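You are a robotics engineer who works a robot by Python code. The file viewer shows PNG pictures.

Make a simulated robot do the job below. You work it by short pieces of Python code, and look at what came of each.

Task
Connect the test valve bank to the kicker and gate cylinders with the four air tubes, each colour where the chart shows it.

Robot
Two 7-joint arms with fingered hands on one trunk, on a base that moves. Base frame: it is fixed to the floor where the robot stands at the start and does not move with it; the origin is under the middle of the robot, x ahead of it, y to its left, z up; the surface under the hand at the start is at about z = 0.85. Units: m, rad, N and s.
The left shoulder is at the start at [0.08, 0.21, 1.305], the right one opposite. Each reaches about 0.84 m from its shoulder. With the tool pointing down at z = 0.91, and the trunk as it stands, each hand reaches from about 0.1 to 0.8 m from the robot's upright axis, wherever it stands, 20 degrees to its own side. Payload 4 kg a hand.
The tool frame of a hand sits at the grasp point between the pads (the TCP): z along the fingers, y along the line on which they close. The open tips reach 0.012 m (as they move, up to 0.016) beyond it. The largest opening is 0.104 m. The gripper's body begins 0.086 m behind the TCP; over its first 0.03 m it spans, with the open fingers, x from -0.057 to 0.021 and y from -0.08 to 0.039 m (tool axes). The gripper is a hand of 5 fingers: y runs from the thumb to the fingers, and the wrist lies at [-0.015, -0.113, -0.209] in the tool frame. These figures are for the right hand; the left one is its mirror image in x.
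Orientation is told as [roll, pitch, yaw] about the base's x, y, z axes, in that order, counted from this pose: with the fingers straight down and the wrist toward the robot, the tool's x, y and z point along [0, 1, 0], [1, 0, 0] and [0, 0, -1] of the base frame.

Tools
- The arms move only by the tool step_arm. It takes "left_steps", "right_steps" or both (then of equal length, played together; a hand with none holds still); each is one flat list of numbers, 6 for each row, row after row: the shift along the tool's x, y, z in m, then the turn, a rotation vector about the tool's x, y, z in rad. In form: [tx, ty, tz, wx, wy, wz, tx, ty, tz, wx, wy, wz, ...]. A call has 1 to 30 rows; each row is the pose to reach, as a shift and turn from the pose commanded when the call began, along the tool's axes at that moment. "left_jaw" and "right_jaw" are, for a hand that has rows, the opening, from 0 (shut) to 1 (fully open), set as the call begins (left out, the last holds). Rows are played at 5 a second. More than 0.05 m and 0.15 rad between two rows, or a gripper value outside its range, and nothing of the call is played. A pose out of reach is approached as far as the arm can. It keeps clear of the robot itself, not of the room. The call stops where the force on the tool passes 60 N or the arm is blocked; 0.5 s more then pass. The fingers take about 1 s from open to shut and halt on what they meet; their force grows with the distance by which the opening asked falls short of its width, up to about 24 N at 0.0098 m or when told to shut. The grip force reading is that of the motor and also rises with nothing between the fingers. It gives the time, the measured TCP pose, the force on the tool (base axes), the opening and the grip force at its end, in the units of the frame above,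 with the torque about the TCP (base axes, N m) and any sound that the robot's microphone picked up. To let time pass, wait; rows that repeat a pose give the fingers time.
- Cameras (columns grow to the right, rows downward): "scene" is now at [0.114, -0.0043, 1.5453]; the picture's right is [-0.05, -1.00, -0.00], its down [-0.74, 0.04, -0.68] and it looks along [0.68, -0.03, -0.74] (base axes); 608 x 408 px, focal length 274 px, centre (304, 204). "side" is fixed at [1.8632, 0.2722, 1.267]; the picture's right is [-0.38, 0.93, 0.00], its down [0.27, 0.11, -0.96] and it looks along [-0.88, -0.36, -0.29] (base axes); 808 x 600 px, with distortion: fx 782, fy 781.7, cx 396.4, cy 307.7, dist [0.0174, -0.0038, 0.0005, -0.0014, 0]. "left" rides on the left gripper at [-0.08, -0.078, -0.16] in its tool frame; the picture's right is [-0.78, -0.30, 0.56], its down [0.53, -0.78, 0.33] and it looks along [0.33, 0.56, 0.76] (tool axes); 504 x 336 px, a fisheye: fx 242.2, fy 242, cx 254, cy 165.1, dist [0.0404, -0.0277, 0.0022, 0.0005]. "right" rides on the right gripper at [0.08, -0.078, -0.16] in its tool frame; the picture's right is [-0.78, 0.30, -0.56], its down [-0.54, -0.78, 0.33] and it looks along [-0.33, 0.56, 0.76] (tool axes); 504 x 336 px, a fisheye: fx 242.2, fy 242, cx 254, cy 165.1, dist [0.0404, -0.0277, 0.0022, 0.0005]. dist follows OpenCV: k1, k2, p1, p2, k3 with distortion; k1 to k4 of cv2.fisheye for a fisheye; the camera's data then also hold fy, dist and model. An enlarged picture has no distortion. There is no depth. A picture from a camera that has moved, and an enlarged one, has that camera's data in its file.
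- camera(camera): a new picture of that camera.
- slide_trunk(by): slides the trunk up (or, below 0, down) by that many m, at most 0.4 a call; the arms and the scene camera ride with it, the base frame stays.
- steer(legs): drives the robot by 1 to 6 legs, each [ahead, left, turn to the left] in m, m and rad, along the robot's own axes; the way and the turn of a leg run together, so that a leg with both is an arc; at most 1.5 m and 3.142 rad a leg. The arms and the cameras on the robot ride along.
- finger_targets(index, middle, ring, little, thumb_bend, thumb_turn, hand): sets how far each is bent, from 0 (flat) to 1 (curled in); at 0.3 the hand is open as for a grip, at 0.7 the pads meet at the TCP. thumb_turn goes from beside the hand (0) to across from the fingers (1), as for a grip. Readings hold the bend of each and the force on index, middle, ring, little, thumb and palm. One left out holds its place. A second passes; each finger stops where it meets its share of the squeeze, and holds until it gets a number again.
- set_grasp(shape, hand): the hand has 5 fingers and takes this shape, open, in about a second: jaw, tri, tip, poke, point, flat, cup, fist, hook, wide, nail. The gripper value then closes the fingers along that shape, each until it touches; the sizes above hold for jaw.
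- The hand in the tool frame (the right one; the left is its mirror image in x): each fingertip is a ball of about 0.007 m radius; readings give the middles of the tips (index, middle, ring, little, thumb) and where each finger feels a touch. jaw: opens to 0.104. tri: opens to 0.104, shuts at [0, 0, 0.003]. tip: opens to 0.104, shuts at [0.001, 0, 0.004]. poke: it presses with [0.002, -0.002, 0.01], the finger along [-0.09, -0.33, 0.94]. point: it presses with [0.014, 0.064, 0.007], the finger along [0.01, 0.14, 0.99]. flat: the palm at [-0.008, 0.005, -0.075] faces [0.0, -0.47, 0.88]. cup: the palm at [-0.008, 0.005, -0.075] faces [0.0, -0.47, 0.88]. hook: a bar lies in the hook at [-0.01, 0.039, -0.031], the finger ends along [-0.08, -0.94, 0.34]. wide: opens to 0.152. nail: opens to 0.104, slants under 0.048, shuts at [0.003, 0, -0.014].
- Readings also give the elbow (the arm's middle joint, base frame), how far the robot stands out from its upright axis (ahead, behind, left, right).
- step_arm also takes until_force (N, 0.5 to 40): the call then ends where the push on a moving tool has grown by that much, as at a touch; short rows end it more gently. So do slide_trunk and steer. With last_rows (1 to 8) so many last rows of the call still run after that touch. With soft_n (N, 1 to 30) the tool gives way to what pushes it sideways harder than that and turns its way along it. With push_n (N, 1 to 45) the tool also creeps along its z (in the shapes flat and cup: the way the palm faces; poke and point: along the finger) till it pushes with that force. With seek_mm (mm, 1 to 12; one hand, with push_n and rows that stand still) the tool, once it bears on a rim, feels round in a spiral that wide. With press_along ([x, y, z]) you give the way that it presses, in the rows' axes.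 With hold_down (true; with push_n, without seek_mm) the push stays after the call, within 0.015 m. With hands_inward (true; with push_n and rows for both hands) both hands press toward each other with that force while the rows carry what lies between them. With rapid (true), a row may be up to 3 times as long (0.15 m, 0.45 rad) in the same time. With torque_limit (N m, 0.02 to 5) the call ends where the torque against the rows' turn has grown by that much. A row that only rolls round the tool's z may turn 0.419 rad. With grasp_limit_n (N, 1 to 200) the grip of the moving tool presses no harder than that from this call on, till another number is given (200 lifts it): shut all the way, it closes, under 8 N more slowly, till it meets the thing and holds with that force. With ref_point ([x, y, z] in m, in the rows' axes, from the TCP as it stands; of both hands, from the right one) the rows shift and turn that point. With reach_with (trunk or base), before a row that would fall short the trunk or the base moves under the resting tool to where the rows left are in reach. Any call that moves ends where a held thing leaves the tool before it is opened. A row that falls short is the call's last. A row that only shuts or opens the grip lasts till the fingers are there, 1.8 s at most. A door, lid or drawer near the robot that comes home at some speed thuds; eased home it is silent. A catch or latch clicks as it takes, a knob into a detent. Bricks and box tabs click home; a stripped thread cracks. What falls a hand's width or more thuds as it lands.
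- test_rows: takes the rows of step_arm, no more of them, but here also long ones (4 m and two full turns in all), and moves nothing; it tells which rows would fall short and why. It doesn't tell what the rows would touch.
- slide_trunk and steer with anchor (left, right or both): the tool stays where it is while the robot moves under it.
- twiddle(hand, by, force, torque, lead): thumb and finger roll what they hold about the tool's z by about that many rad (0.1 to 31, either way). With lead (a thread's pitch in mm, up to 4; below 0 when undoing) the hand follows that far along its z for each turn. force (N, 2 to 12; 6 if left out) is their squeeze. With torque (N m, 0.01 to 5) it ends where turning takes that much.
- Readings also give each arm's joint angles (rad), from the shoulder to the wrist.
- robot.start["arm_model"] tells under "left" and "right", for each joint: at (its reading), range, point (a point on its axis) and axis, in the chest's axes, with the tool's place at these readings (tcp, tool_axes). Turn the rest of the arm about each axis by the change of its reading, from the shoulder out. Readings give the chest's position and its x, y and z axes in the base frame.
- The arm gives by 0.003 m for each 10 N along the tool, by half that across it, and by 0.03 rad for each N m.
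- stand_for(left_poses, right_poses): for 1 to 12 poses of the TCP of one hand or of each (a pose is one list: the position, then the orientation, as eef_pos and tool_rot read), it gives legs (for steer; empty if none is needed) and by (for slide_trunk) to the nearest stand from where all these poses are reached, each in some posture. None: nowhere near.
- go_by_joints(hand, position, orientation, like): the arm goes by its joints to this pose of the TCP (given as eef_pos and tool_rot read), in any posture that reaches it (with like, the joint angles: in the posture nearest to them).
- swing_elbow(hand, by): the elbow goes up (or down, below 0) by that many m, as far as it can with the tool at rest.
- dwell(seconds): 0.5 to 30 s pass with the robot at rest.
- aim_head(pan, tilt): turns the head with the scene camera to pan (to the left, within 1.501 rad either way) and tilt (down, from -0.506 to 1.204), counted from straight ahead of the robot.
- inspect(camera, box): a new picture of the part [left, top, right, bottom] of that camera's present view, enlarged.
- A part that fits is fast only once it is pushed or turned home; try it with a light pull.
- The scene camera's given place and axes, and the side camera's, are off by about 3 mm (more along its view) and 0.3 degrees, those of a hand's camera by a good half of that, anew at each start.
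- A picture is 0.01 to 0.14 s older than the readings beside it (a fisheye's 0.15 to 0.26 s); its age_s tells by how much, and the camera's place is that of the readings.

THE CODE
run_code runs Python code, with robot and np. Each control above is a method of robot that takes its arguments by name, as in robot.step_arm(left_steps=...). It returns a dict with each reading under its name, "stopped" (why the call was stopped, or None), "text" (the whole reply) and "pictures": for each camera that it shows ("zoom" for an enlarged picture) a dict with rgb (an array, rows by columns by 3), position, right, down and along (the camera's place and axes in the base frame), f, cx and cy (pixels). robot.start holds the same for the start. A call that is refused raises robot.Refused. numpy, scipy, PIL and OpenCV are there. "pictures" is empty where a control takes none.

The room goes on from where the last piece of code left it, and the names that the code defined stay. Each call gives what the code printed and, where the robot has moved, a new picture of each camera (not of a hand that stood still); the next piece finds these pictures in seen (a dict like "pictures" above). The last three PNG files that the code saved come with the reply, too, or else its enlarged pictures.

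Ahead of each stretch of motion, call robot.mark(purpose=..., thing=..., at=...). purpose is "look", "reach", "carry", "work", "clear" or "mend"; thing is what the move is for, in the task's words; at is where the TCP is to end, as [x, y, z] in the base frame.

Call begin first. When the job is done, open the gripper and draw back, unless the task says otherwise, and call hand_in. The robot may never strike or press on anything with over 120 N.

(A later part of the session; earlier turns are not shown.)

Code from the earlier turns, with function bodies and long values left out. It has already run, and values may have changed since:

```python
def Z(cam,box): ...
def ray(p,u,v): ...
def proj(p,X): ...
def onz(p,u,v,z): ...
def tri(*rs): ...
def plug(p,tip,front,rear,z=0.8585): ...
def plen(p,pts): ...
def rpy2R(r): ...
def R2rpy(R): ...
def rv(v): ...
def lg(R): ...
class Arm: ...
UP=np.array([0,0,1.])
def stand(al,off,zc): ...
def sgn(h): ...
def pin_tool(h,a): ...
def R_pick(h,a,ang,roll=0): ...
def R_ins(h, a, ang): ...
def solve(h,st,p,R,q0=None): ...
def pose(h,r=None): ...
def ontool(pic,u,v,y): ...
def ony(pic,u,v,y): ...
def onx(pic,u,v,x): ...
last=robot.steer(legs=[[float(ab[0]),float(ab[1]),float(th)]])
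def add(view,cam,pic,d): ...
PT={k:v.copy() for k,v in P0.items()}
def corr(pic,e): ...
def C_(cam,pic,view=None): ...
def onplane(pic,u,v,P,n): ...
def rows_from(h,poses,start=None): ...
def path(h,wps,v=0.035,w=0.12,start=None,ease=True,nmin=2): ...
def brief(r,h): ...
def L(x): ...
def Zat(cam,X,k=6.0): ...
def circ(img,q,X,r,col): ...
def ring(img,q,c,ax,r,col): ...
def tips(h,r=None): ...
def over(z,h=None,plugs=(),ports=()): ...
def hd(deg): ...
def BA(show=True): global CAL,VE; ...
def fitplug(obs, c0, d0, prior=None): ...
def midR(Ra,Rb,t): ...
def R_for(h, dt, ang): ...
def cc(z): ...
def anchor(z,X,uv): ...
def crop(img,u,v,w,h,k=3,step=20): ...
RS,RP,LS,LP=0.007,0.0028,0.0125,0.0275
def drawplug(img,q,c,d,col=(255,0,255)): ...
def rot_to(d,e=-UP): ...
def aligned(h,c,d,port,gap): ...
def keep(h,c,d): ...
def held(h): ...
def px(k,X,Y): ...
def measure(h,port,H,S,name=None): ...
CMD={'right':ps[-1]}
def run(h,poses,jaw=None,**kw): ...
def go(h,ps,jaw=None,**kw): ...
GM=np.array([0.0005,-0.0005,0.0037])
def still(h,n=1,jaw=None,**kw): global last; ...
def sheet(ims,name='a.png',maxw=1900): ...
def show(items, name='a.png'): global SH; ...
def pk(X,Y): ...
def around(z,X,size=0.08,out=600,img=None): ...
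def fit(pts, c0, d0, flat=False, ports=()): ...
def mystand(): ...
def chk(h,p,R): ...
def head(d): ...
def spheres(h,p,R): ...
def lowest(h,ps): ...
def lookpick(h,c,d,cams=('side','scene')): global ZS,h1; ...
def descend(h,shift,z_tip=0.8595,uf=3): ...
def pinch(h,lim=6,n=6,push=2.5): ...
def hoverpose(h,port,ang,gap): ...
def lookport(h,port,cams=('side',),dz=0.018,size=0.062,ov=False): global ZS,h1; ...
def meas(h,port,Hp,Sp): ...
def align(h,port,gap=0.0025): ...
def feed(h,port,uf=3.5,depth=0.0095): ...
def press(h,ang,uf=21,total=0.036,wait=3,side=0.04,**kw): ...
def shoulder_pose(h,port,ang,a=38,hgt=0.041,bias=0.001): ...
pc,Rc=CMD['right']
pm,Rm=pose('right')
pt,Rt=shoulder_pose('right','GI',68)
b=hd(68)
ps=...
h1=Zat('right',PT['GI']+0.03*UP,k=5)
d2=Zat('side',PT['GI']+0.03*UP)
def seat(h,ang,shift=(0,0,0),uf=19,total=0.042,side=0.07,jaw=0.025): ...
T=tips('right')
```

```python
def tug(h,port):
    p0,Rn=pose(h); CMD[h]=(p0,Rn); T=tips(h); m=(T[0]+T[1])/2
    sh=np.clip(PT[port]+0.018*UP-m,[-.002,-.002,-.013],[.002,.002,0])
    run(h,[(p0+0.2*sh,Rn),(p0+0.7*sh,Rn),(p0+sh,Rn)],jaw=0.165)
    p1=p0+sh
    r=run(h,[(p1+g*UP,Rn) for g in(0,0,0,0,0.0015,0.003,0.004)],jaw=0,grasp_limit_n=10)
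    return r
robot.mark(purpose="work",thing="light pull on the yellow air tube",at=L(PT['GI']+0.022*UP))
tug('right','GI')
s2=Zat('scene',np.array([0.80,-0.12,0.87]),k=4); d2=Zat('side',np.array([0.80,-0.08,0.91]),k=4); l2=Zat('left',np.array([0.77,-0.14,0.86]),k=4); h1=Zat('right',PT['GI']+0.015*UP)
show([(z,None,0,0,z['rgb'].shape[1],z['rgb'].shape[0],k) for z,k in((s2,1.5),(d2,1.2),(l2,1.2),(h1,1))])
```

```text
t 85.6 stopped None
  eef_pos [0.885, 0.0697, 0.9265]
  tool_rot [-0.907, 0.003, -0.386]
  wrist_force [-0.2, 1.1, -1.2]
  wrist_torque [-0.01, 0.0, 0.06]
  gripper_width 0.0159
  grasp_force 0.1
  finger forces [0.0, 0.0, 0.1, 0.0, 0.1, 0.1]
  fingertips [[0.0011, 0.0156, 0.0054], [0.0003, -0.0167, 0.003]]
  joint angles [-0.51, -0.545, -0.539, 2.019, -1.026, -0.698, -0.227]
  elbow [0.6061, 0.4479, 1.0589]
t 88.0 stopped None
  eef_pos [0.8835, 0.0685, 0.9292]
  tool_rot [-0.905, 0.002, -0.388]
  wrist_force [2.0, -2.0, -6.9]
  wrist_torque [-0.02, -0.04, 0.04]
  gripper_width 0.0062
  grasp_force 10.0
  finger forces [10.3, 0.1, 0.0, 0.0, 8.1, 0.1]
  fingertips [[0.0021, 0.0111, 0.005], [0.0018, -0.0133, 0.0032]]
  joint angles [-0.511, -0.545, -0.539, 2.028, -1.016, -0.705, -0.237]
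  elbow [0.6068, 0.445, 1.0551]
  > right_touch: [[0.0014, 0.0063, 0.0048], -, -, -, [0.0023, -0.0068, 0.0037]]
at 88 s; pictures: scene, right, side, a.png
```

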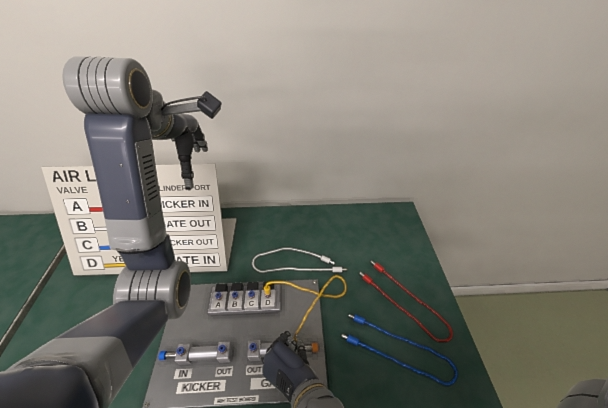

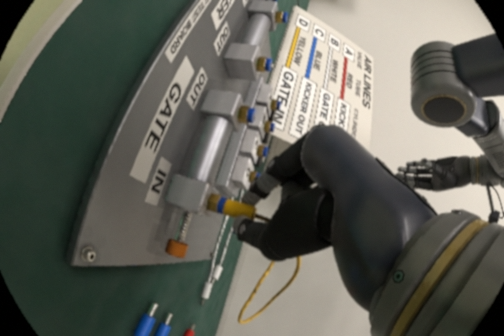

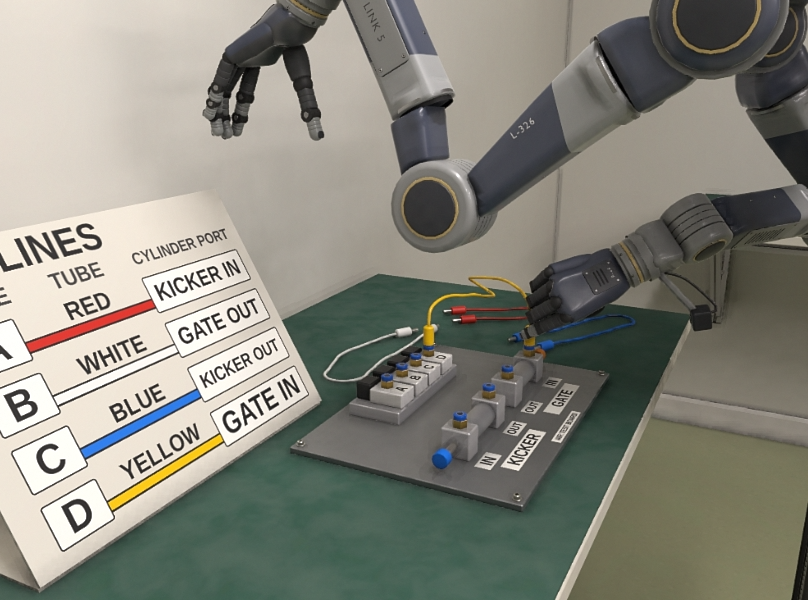

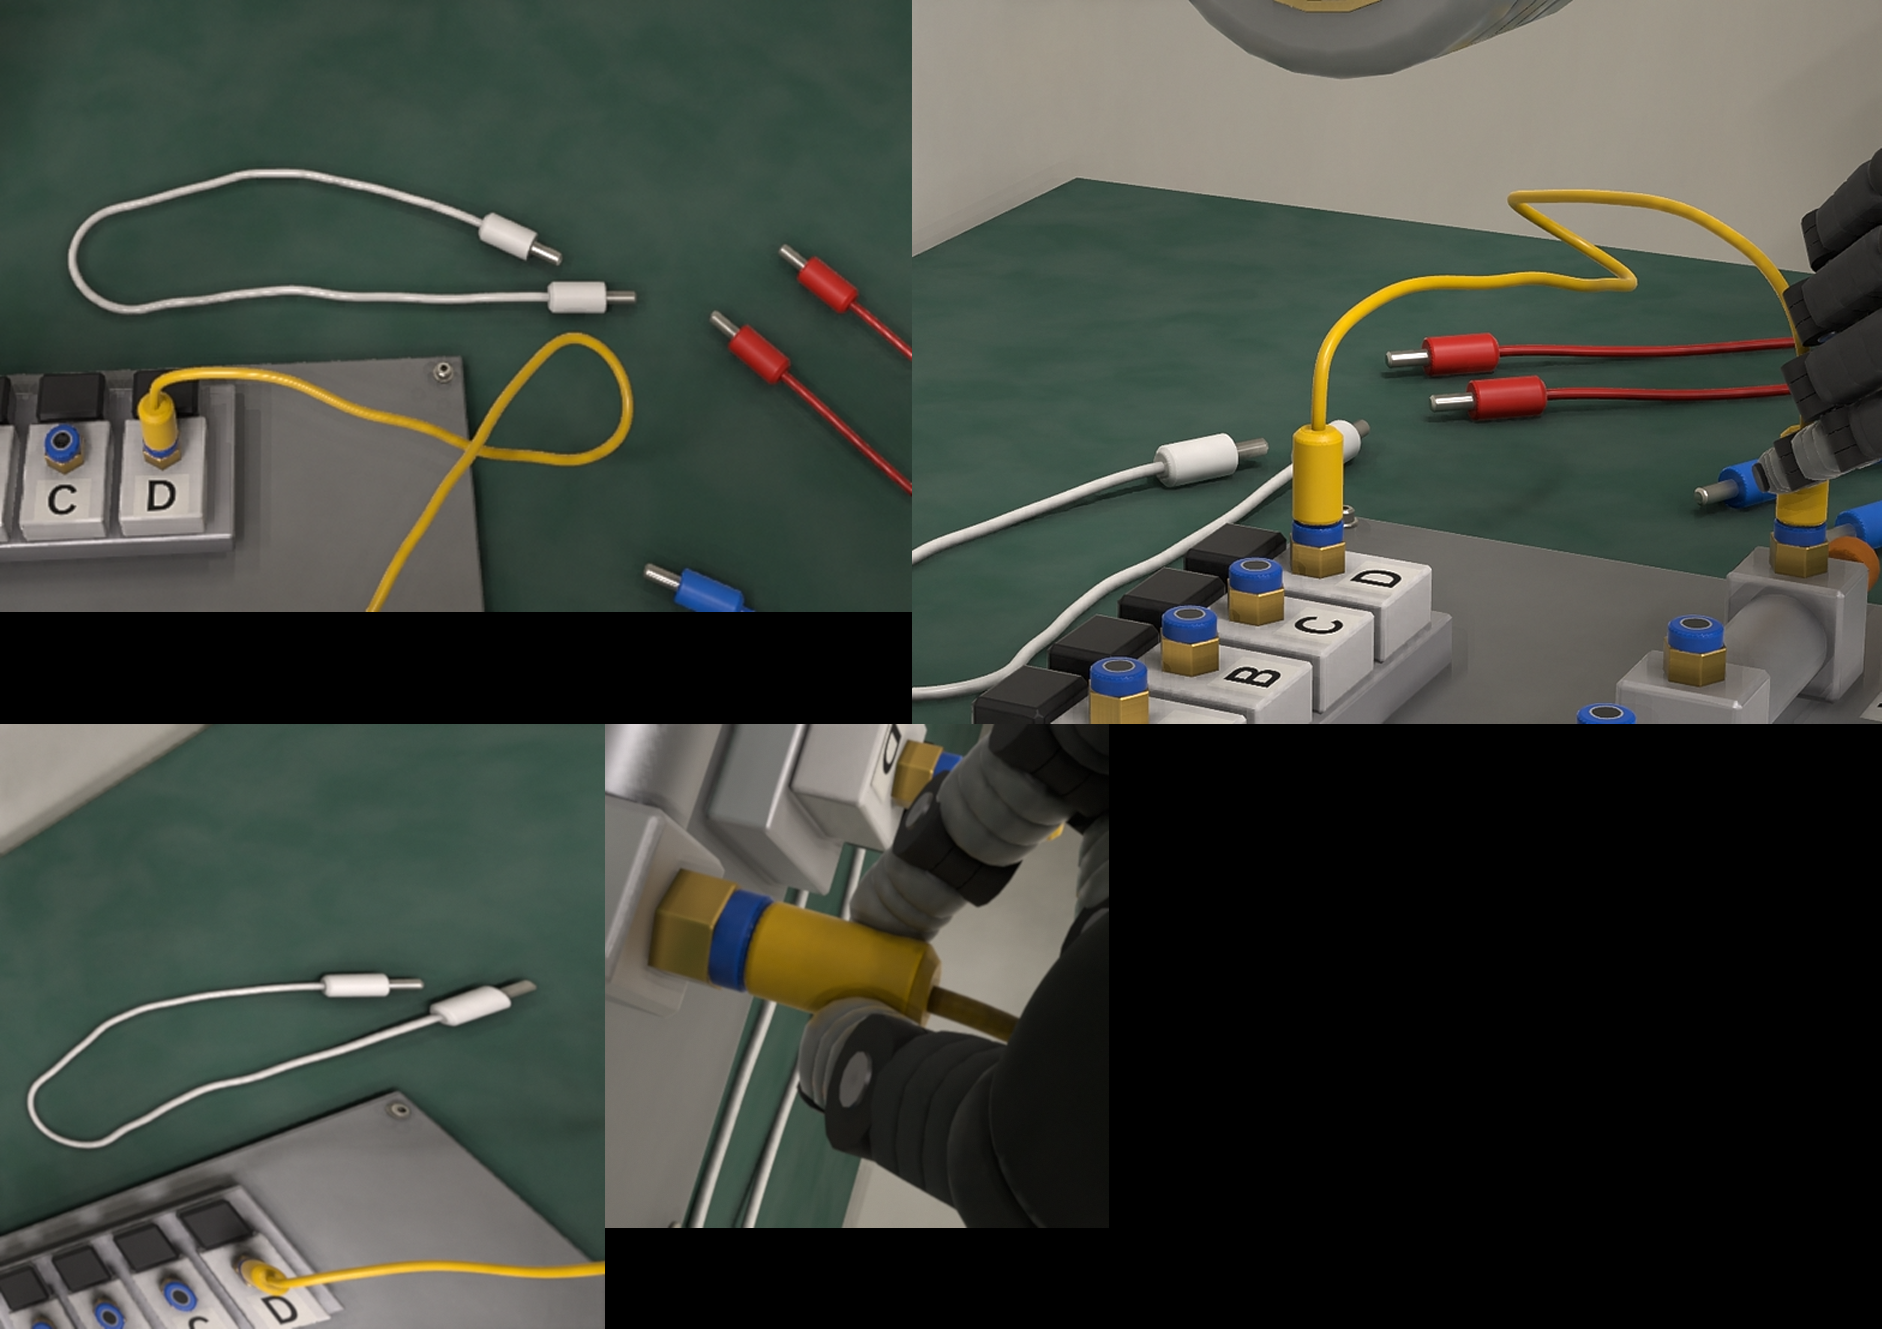

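```python
def T2(a,b):
    (z1_,u1),(z2_,u2)=pk(*a),pk(*b); return tri(ray(cc(z1_),*u1),ray(cc(z2_),*u2))
for a_,b_ in [((590,459),(1625,287)),((575,338),(1513,200)),((200,372),(1370,298)),((400,420),(1510,277)),((420,535),(1690,208))]: print(T2(a_,b_))
cw2,dw2=fit([(LP,559,259),(0,507,236),(LP,421,985),(0,357,985),(LP,1265,446),(0,1202,457)],[0.77,-0.155,0.857],hd(148),flat=True)
cw1,dw1=fit([(LP,635,297),(0,577,297),(LP,532,987),(0,472,1005),(LP,1363,427)],[0.74,-0.127,0.857],hd(172),flat=True)
AL=np.radians(35)
for c_,d_ in((cw2,dw2),(cw1,dw1)):
    Rp=R_pick('left',AL,np.radians(head(d_))); pp=c_+0.003*UP-Rp@(GM*[-1,1,1]); chk('left',pp,Rp)
    print({k:(v[0].round(3).tolist()) for k,v in spheres('left',pp,Rp).items()})
for port in('B','GO'):
    for an in(85,100,115): 
        Ri=R_ins('left',np.radians(33),np.radians(an)); print(port,an,end=''); chk('left',PT[port]+0.02*UP,Ri)
```

```text
(array([ 0.7681, -0.0152,  0.9329]), [0.0013, 0.0013])
(array([ 0.7678, -0.0531,  0.9574]), [0.0006, 0.0006])
(array([ 0.914 , -0.0516,  0.9664]), [0.001, 0.001])
(array([ 0.8406, -0.031 ,  0.9539]), [0.0013, 0.0013])
(array([0.8418, 0.0232, 0.9805]), [0.002, 0.002])
c [ 0.7692 -0.1612  0.8575] d [-0.823   0.5664 -0.0436] heading 145.5 pitch -2.5 res mm [-0.5 -0.2 -0.7 -0.7  2.6 -0.5 -0.4  1.2 -1.6  1.3 -3.2  1.4]
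c [ 0.7429 -0.1252  0.8571] d [-0.9887  0.1436 -0.0436] heading 171.7 pitch -2.5 res mm [-0.8 -0.1 -1.  -1.   1.8 -1.7 -0.7  1.6 -1.3  1.9]
 q [-0.27  0.53 -0.03  0.94  0.78 -0.99 -0.29] err 0.0 margin 0.9 elbow [1.06 0.13 1.04] wrist [ 0.94 -0.14  1.03]
{'cam': [0.843, -0.11, 1.053], 'litpip': [0.813, -0.219, 0.872], 'ringpip': [0.795, -0.213, 0.872], 'side': [0.841, -0.211, 0.914], 'thumb': [0.821, -0.149, 0.919], 'wr': [0.881, -0.166, 0.969], 'wrist': [0.944, -0.145, 1.026]}
 q [-0.44  0.27 -0.13  1.28  0.21 -0.71  0.63] err 0.0 margin 1.25 elbow [1.07 0.21 1.01] wrist [ 0.89 -0.03  1.03]
{'cam': [0.786, -0.046, 1.053], 'litpip': [0.807, -0.157, 0.872], 'ringpip': [0.789, -0.161, 0.872], 'side': [0.829, -0.138, 0.914], 'thumb': [0.784, -0.091, 0.919], 'wr': [0.846, -0.08, 0.969], 'wrist': [0.892, -0.033, 1.025]}
B 85 q [-0.1  -0.39  0.28  1.94  1.13 -0.97 -2.44] err 0.0 margin 0.56 elbow [1.12 0.39 1.04] wrist [1.14 0.09 1.05]
B 100 q [-0.36 -0.51  0.23  2.    0.76 -0.49 -1.93] err 0.0 margin 0.56 elbow [1.17 0.41 1.05] wrist [1.1  0.12 1.05]
B 115 q [-0.06 -0.51 -0.15  2.01 -0.05 -0.38 -1.22] err 0.0 margin 0.56 elbow [1.13 0.42 1.05] wrist [1.05 0.13 1.05]
GO 85 q [-0.81 -0.94  0.15  2.12  0.72 -0.09 -1.81] err 0.0 margin 0.21 elbow [1.3  0.42 1.14] wrist [1.1  0.22 1.05]
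GO 100 q [-0.32 -0.92 -0.17  2.12 -0.15 -0.09 -1.19] err 0.0 margin 0.23 elbow [1.2  0.49 1.14] wrist [1.05 0.24 1.05]
GO 115 q [ 0.22 -1.04 -0.43  2.07 -1.14  0.01 -0.47] err 0.0 margin 0.12 elbow [1.08 0.53 1.17] wrist [1.   0.26 1.05]
at 88 s; pictures: none, as the robot has not moved
```

```python
def pickpose(h,c,d,a=35,back=0.0025):
    Rp=R_pick(h,np.radians(a),np.radians(head(d))); return c-back*d+0.003*UP-Rp@(GM*[sgn(h),1,1]),Rp
def leave(h,ang,Rnext,up=0.05,back=0.038):
    pc,Rc=CMD[h]; b=hd(ang)
    return [(pc-0.003*UP,Rc),(pc-0.002*UP+0.002*b,Rc)]+path(h,[(pc+b*0.026+0.012*UP,Rc),(pc+b*back+up*UP,midR(Rc,Rnext,0.1))],start=(pc-0.002*UP+0.002*b,Rc),v=0.02,ease=False)
cb,db=PT['b1'].copy(),hd(-32)
pp,Rp=pickpose('right',cb,db); Rc=CMD['right'][1]
p1=leave('right',68,Rp,up=0.04,back=0.034)
p2=path('right',[(np.array([0.85,0.115,0.97]),midR(Rc,Rp,0.42)),(np.array([0.755,0.085,0.94]),midR(Rc,Rp,0.88)),(pp+0.025*UP,Rp)],start=p1[-1],w=0.135)
print(len(p1),len(p2)); lowest('right',p1+p2)
for p_,R_ in p2[::3]: chk('right',p_,R_)
print(robot.test_rows(right_steps=rows_from('right',(p1+p2)[:30],CMD['right']))['text'])
```

```text
6 17
lowest {'cam': [0.876, 0.276, 0.935], 'litpip': [0.672, 0.081, 0.888], 'ringpip': [0.684, 0.066, 0.889], 'side': [0.668, 0.109, 0.919], 'thumb': [0.733, 0.116, 0.925], 'wr': [0.693, 0.164, 0.953], 'wrist': [0.687, 0.23, 1.001]}
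 q [-0.58 -0.53 -0.69  2.13 -1.16 -0.95  0.09] err 0.0 margin 0.43 elbow [0.59 0.44 1.06] wrist [0.85 0.29 1.11]
 q [-0.64 -0.62 -0.62  2.2  -1.21 -0.97  0.5 ] err 0.0 margin 0.37 elbow [0.57 0.45 1.07] wrist [0.83 0.3  1.12]
 q [-0.7  -0.72 -0.49  2.27 -1.18 -0.95  0.87] err 0.0 margin 0.3 elbow [0.55 0.46 1.09] wrist [0.8  0.29 1.12]
 q [-0.62 -0.87 -0.31  2.32 -1.03 -0.77  1.14] err 0.0 margin 0.24 elbow [0.55 0.5  1.13] wrist [0.76 0.28 1.12]
 q [-0.35 -0.94 -0.13  2.32 -0.55 -0.52  1.04] err 0.0 margin 0.21 elbow [0.61 0.54 1.14] wrist [0.72 0.26 1.11]
 q [-0.28 -0.82  0.02  2.14 -0.13 -0.46  1.  ] err 0.0 margin 0.33 elbow [0.64 0.53 1.12] wrist [0.69 0.23 1.06]
every row is in reach
right fingertips at the last pose, as now bent (base frame): [[0.736, 0.053, 0.885], [0.706, 0.087, 0.931], [0.692, 0.1, 0.928], [0.681, 0.106, 0.925], [0.748, 0.074, 0.887]]
at 88 s; pictures: scene, side
```

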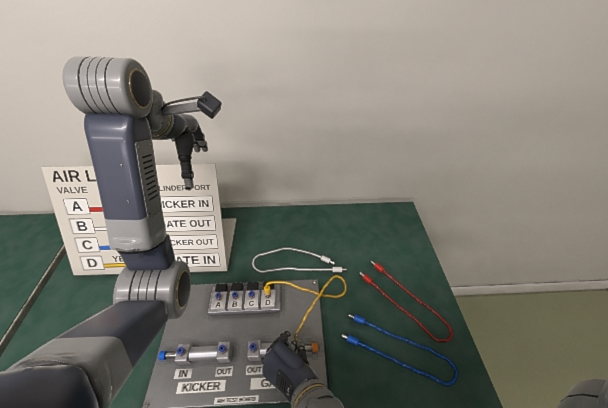

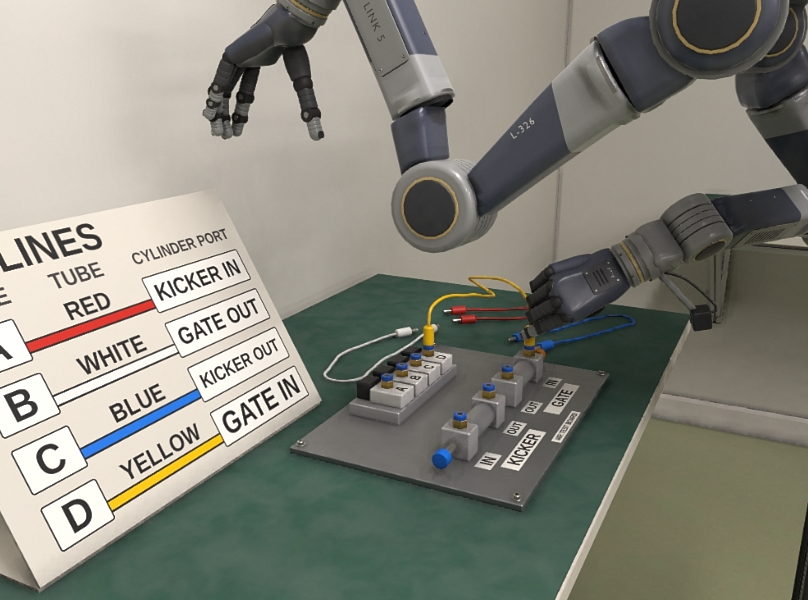

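```python
robot.mark(purpose="clear",thing="yellow air tube",at=L(p1[-1][0]))
run('right',p1,jaw=0.25)
robot.mark(purpose="reach",thing="blue air tube",at=L(pp))
run('right',p2)
lookpick('right',cb,db)
```

```text
t 89.7 stopped None
  eef_pos [0.8963, 0.1011, 0.9703]
  tool_rot [-0.787, -0.121, -0.535]
  wrist_force [0.1, 0.3, 0.3]
  wrist_torque [-0.03, -0.02, 0.01]
  gripper_width 0.0245
  grasp_force 0.1
  finger forces [0.0, 0.1, 0.0, 0.0, 0.0, 0.0]
  fingertips [[0.0001, 0.022, 0.0033], [0.0004, -0.0207, 0.0031]]
  joint angles [-0.438, -0.574, -0.771, 2.133, -1.15, -0.887, -0.038]
  elbow [0.6078, 0.4571, 1.0611]
t 93.5 stopped None
  eef_pos [0.7381, 0.0639, 0.8881]
  tool_rot [0.607, 0.006, -2.13]
  wrist_force [-0.1, -0.1, 0.1]
  wrist_torque [0.03, 0.0, -0.01]
  gripper_width 0.0245
  grasp_force 0.1
  finger forces [0.0, 0.1, 0.0, 0.0, 0.0, 0.0]
  fingertips [[0.0001, 0.022, 0.0033], [0.0004, -0.0207, 0.0031]]
  joint angles [-0.414, -0.806, 0.084, 2.11, -0.206, -0.473, 1.21]
  elbow [0.6104, 0.515, 1.1139]
[array([0.7281, 0.0442, 0.8853]), array([0.7509, 0.0803, 0.8859])]
at 94 s; pictures: scene, right, side, a.png
```

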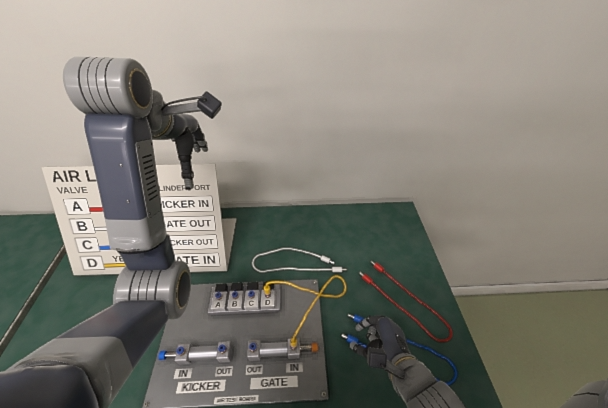

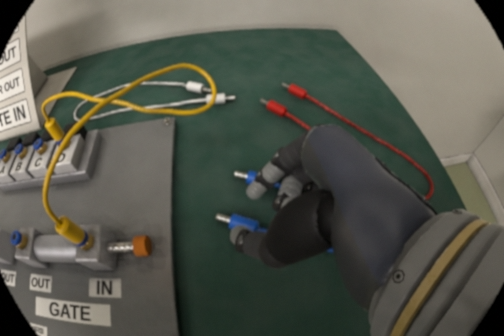

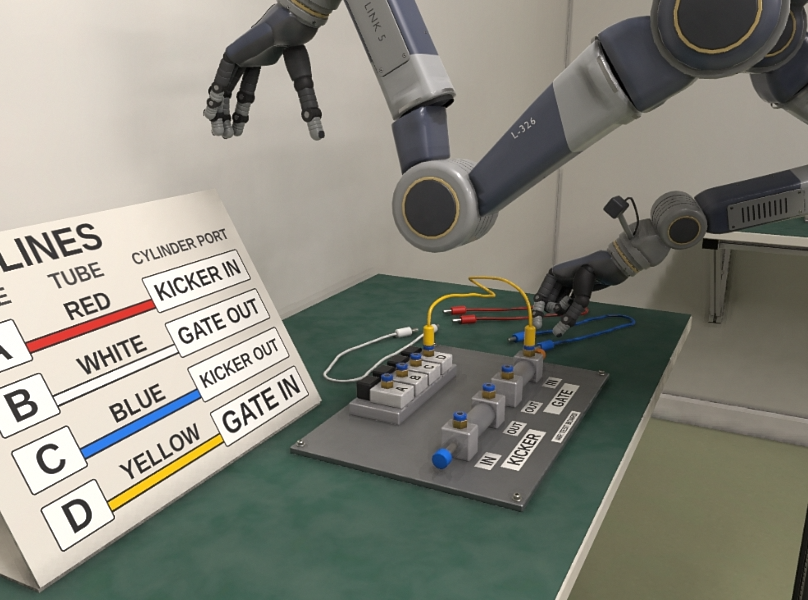

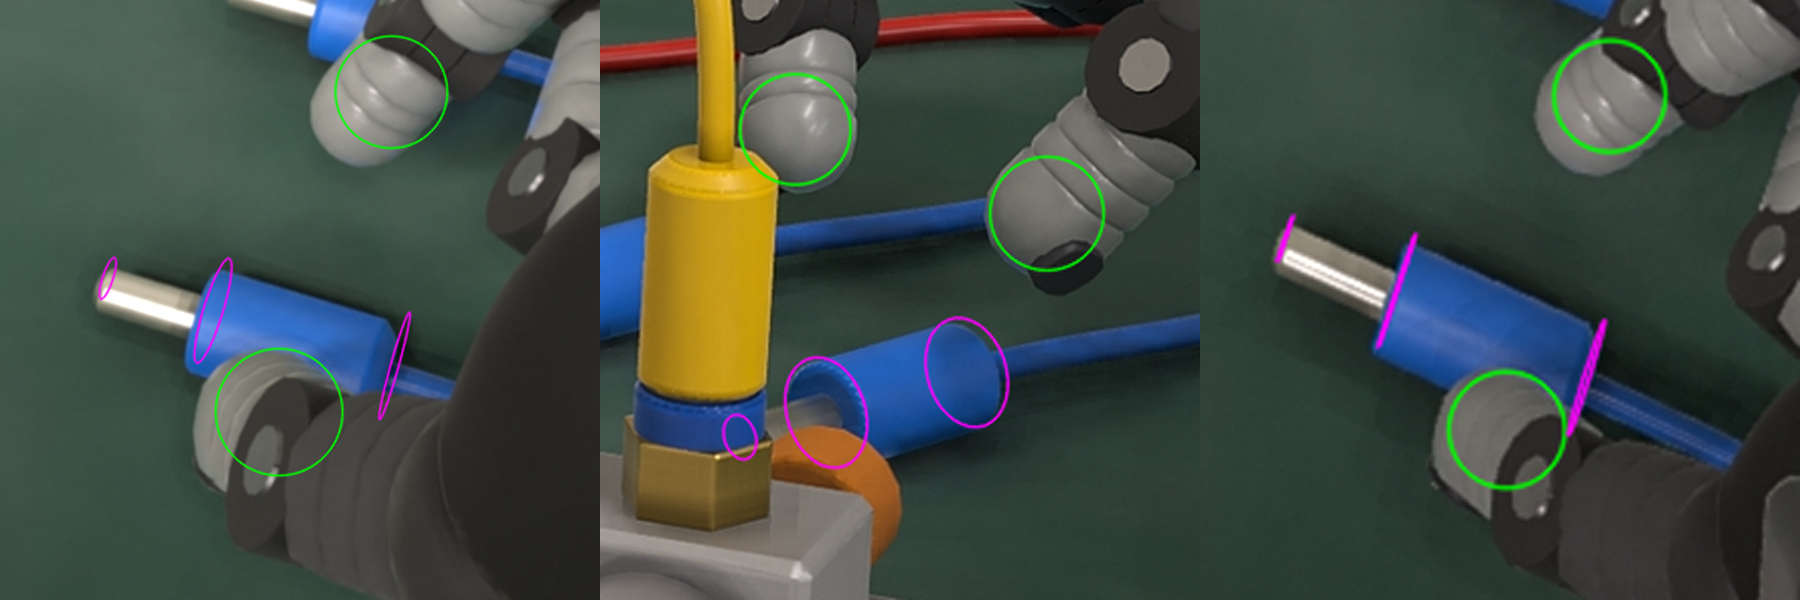

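```python
descend('right',0.0018*hd(58)+0.001*db)
pinch('right',lim=5,n=4)
lookpick('right',cb,db,cams=('scene',))
```

```text
t 96.1 stopped stopped in row 10 (right hand): the force on the tool changed by as much as was asked; the commanded pose now lies on the row's line, as far along as the tool got
  eef_pos [0.7399, 0.0665, 0.8623]
  tool_rot [0.606, 0.006, -2.13]
  wrist_force [0.3, -1.0, 0.1]
  wrist_torque [0.01, 0.01, 0.03]
  gripper_width 0.0251
  grasp_force 0.1
  finger forces [0.2, 0.1, 0.0, 0.0, 1.0, 0.0]
  fingertips [[-0.0002, 0.0203, 0.0041], [0.0004, -0.0207, 0.0031]]
  joint angles [-0.384, -0.789, 0.061, 2.021, -0.246, -0.403, 1.227]
  elbow [0.6187, 0.514, 1.1071]
  > right_touch: [-, -, -, -, [-0.0054, -0.0228, 0.0118]]
t 97.8 stopped None
  eef_pos [0.74, 0.0662, 0.8622]
  tool_rot [0.607, 0.004, -2.13]
  wrist_force [0.1, -0.2, 3.5]
  wrist_torque [0.06, -0.03, 0.01]
  gripper_width 0.0092
  grasp_force 2.8
  finger forces [3.3, 0.0, 0.0, 0.0, 6.3, 0.0]
  fingertips [[0.0011, 0.0102, 0.0043], [0.0009, -0.0128, 0.0031]]
  joint angles [-0.384, -0.787, 0.063, 2.019, -0.244, -0.4, 1.227]
  elbow [0.6187, 0.514, 1.1071]
  > right_touch: [[0.0007, 0.0077, 0.005], -, -, -, [-0.0016, -0.0093, 0.0071]]
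[array([0.7374, 0.0558, 0.8593]), array([0.7489, 0.0757, 0.8602])]
[array([0.7374, 0.0558, 0.8593]), array([0.7489, 0.0757, 0.8602])]
at 98 s; pictures: scene, right, side, a.png
```

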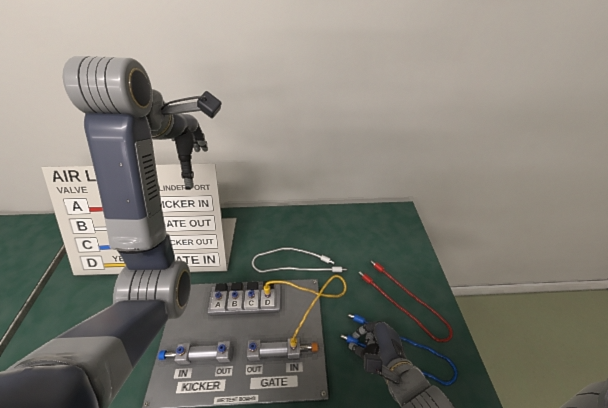

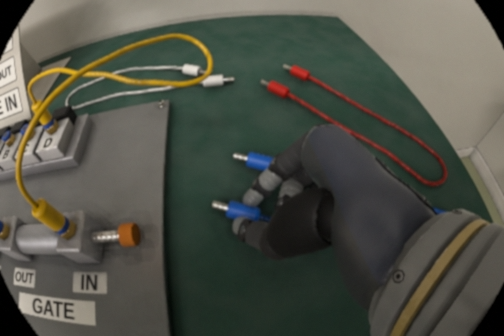

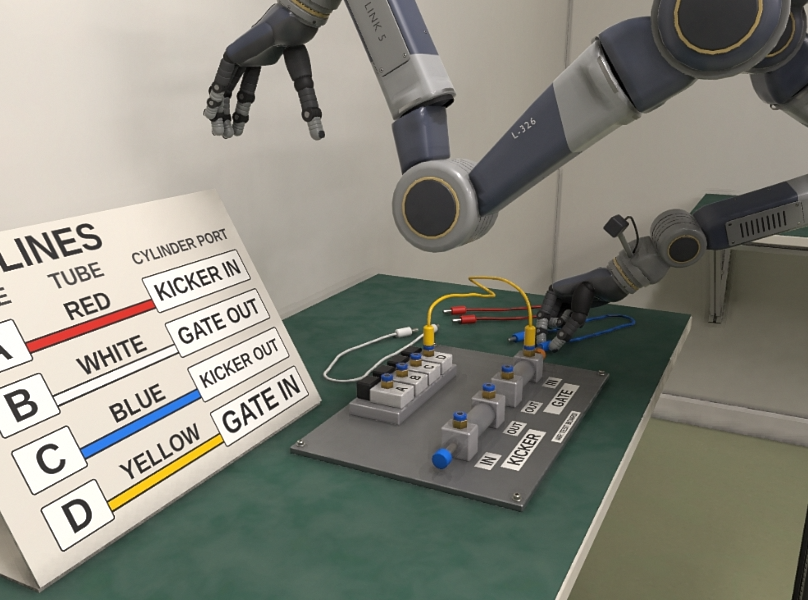

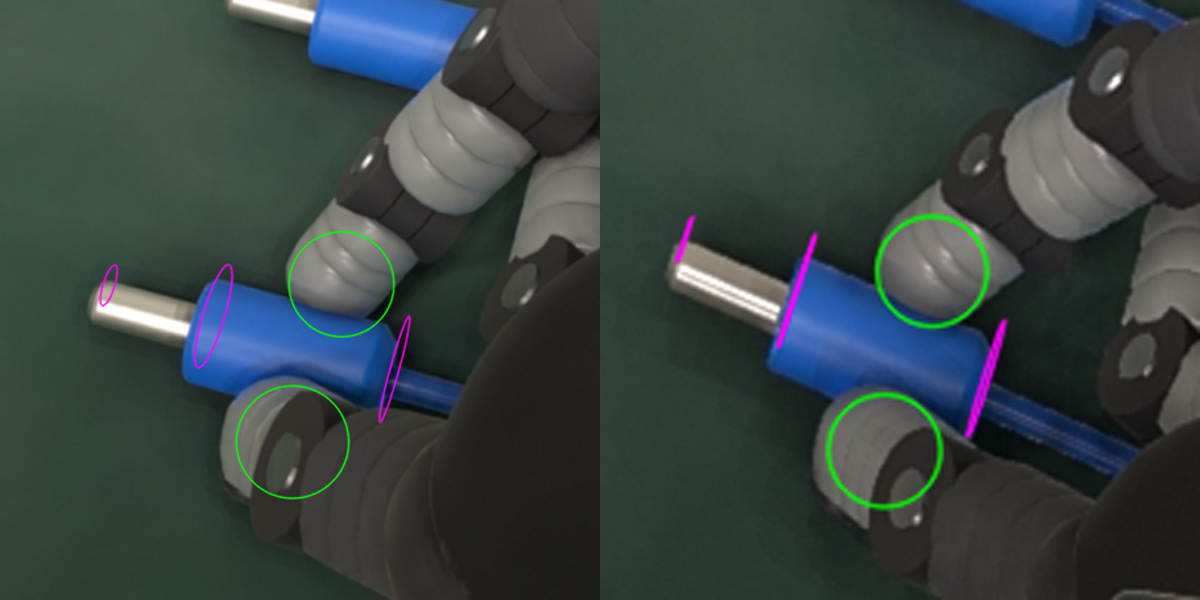

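```python
c,d=fit([(LP,98,302),(0,288,347),(LP,678,264),(0,880,350),(-LS,982,398)],cb,db,flat=True); keep('right',c,d)
def carry(h,port,ang,via,gap=0.009):
    p0,Rn=pose(h); CMD[h]=(p0,Rn); hov,Ri=hoverpose(h,port,ang,gap)
    w=[(p0+0.03*UP,Rn)]+[(np.array(p),midR(Rn,Ri,t)) for p,t in via]+[(hov+0.025*UP,midR(Rn,Ri,0.98)),(hov,Ri)]
    ps=[(p0+0.004*UP,Rn)]+path(h,w,start=(p0+0.004*UP,Rn),v=0.032,w=0.135); print(len(ps)); lowest(h,ps[6:]); return ps
ps=carry('right','C',78,[([0.755,0.06,0.97],0.2),([0.83,0.015,1.03],0.55),([0.945,-0.05,1.015],0.9)])
robot.mark(purpose="carry",thing="blue air tube",at=L(ps[-1][0]))
if go('right',ps,jaw=0,grasp_limit_n=3.5): lookport('right','C')
```

```text
c [0.7457 0.0637 0.8574] d [ 0.8589 -0.5121  0.0007] heading -30.8 pitch 0.0 res mm [ 0.1  0.2  1.   1.4 -0.5 -0.6  0.3  0.1 -0.6 -0.8]
in tool (array([ 0.0023, -0.0008,  0.0075]), array([ 0.8215, -0.0216,  0.5698])) 34.7
22
lowest {'cam': [0.931, 0.146, 0.945], 'litpip': [0.998, -0.052, 1.006], 'ringpip': [1.004, -0.053, 0.988], 'side': [0.984, -0.007, 1.013], 'thumb': [0.947, 0.007, 0.961], 'wr': [0.937, 0.06, 0.997], 'wrist': [0.896, 0.127, 1.028]}
t 102.7 stopped None
  eef_pos [0.9762, -0.0589, 0.9458]
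  tool_rot [-0.959, -0.019, -0.21]
  wrist_force [0.5, 0.7, -0.8]
  wrist_torque [0.02, -0.01, 0.0]
  gripper_width 0.0089
  grasp_force 2.8
  finger forces [2.4, 0.0, 0.0, 0.1, 2.2, 0.0]
  fingertips [[0.0011, 0.0102, 0.0043], [0.0002, -0.0126, 0.0035]]
  joint angles [-0.995, 0.0, 0.012, 1.749, -0.489, -0.728, -0.616]
  elbow [0.6697, 0.3082, 1.004]
  > right_touch: [[0.0015, 0.006, 0.0059], -, -, -, [-0.0012, -0.0069, 0.0055]]
at 103 s; pictures: scene, right, side, a.png
```

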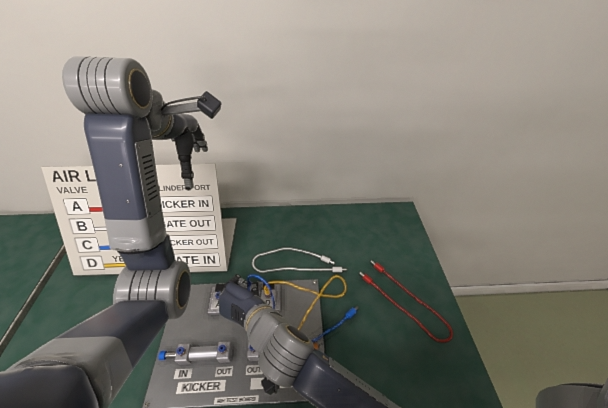

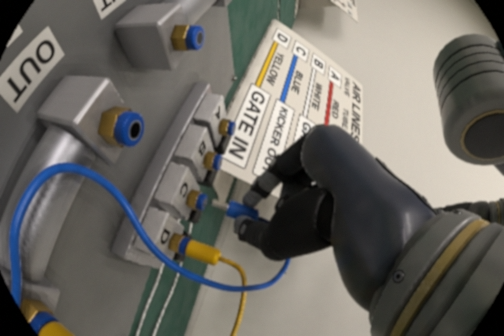

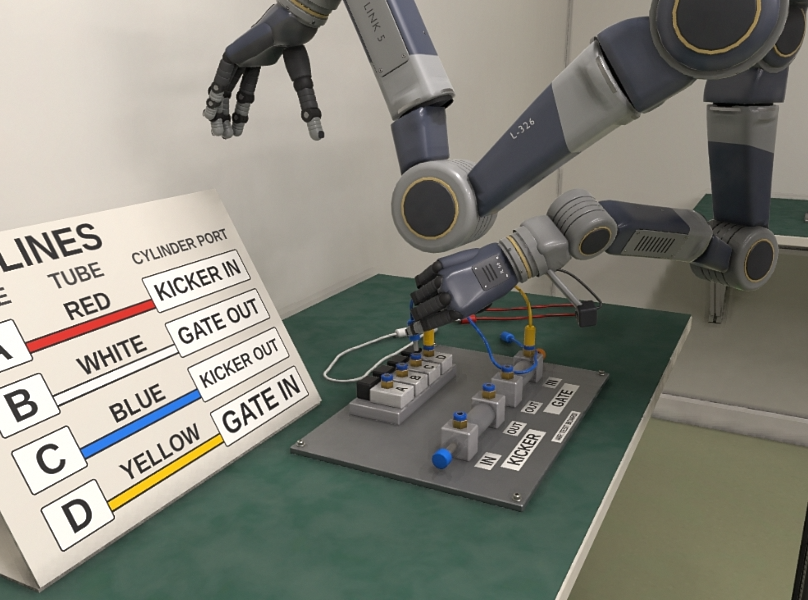

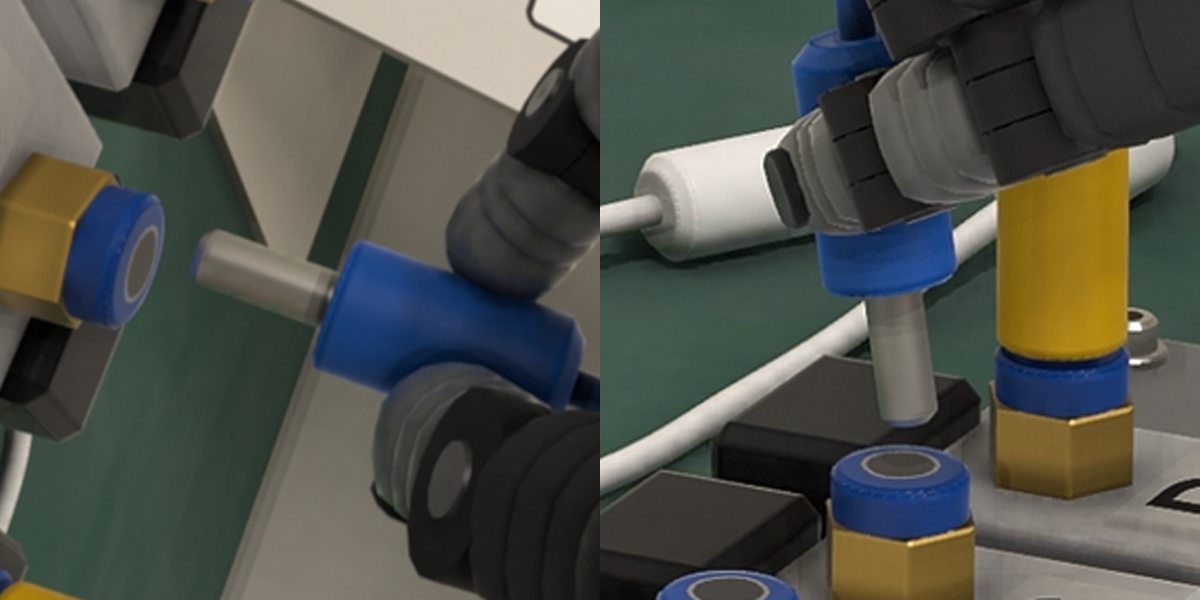

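```python
c,d=meas('right','C',[(141,264),(199,254),(336,303),(576,380)],[(900,464),(908,418),(889,275),(860,42)])
pa,Ra=aligned('right',c,d,'C',-0.015); lowest('right',[(pa,Ra)])
if align('right','C'): lookport('right','C',dz=0.015,size=0.055)
```

```text
anchor right [1.6 5.8]
anchor side [-0.3 -0.7]
c [ 0.9754 -0.0639  0.9395] d [ 0.024   0.1468 -0.9889] heading 80.7 pitch -81.4 res mm [ 0.3  0.2  0.3 -0.2 -0.8 -0.2 -0.  -0.3  0.1  0.1  0.  -0.1]
tip-port mm [2.2 1.6 6.4] tilt 8.6
in tool (array([0.0022, 0.0002, 0.0078]), array([ 0.8946, -0.0259,  0.4462])) 26.5
lowest {'cam': [0.931, 0.15, 0.892], 'litpip': [0.998, -0.042, 0.979], 'ringpip': [1.004, -0.045, 0.962], 'side': [0.986, 0.006, 0.98], 'thumb': [0.947, 0.012, 0.927], 'wr': [0.939, 0.073, 0.956], 'wrist': [0.899, 0.145, 0.978]}
t 104.3 stopped None
  eef_pos [0.9738, -0.0555, 0.9413]
  tool_rot [-1.114, -0.03, -0.207]
  wrist_force [-0.6, 0.5, 0.8]
  wrist_torque [-0.01, -0.01, 0.04]
  gripper_width 0.0089
  grasp_force 3.1
  finger forces [2.4, 0.0, 0.0, 0.1, 2.3, 0.0]
  fingertips [[0.0011, 0.0102, 0.0043], [0.0002, -0.0126, 0.0035]]
  joint angles [-1.018, -0.058, -0.028, 1.691, -0.829, -0.607, -0.367]
  elbow [0.6531, 0.3198, 1.0022]
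  > right_touch: [[0.0004, 0.0064, 0.0061], -, -, -, [-0.0013, -0.0064, 0.006]]
at 104 s; pictures: scene, right, side, a.png
```

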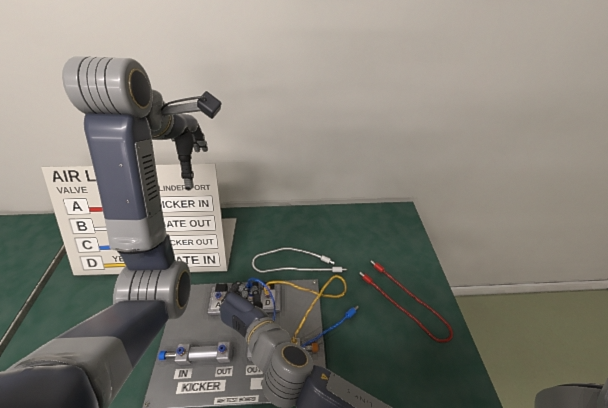

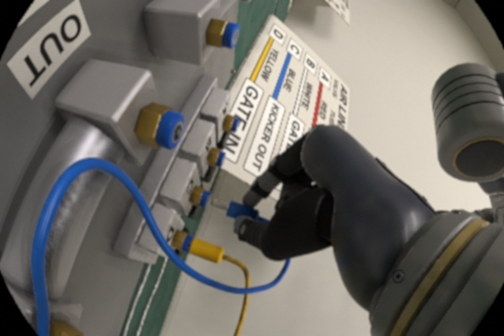

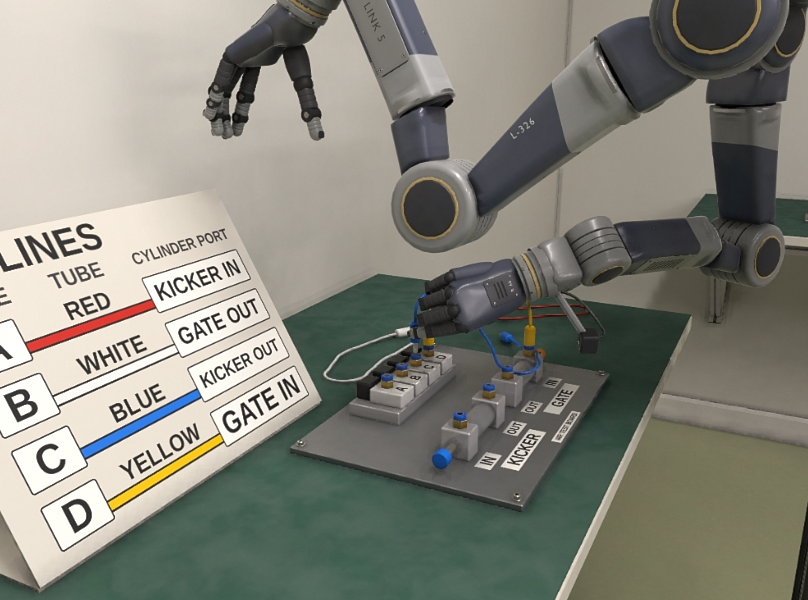

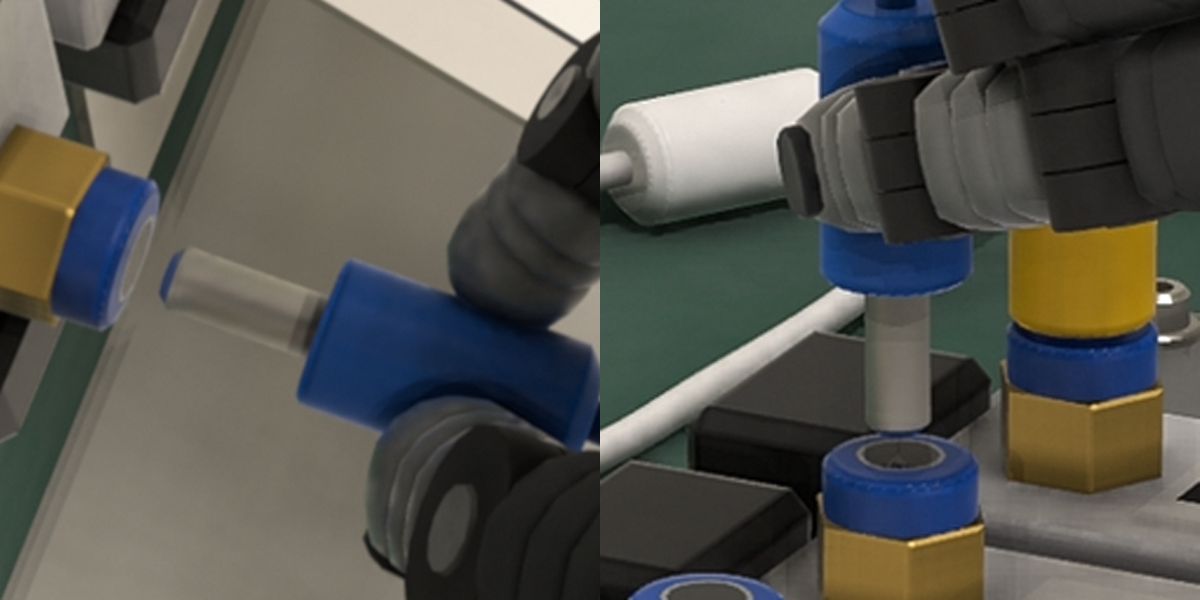

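```python
c,d=meas('right','C',[(136,260),(168,275),(325,331),None],[(901,455),(898,427),(897,273),None])
def feed(h,port,thing,uf=7,depth=0.0125,lim=8):
    c,d=held(h); CMD[h]=pose(h); pa,Ra=aligned(h,c,d,port,0.0)
    g0=(c+LP*d-PT[port])[2]
    gs=[max(0.001,g0-0.001),0.0003]+list(-np.linspace(0.0025,depth,5))
    robot.mark(purpose="work",thing=thing,at=L(pa-0.009*UP))
    r=run(h,[(pa+g*UP,Ra) for g in gs],until_force=uf,jaw=0,grasp_limit_n=lim); print('depth',round(pa[2]-pose(h)[0][2],4)); return r
if np.linalg.norm((c+LP*d-PT['C'])[:2])<0.0025:
    feed('right','C','blue air tube into valve port C'); lookport('right','C',dz=0.012,size=0.055)
```

```text
anchor right [-6.6  6.3]
anchor side [ 0.1 -0.3]
c [ 0.9732 -0.0625  0.9364] d [ 0.0185  0.0201 -0.9996] heading 47.3 pitch -88.4 res mm [-0.2 -0.2 -0.5 -0.3 -0.  -0.3  0.  -0.4]
tip-port mm [-0.2 -0.4  3. ] tilt 1.6
in tool (array([0.0013, 0.0007, 0.0084]), array([ 0.9075, -0.016 ,  0.4198])) 24.8
t 106.2 stopped None
  eef_pos [0.9757, -0.0522, 0.9272]
  tool_rot [-1.133, -0.012, -0.207]
  wrist_force [1.6, 1.0, 1.8]
  wrist_torque [-0.02, 0.02, 0.0]
  gripper_width 0.0073
  grasp_force 4.5
  finger forces [2.2, 0.0, 0.1, 0.0, 1.7, 0.0]
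  fingertips [[0.0018, 0.0059, 0.0025], [0.0005, -0.0078, 0.0015]]
  joint angles [-1.021, -0.063, -0.042, 1.641, -0.92, -0.586, -0.286]
  elbow [0.6527, 0.3219, 1.0085]
  > right_touch: [[0.0005, 0.0043, 0.0074], -, -, -, [-0.001, -0.004, 0.0073]]
depth 0.011
at 106 s; pictures: scene, right, side, a.png
```

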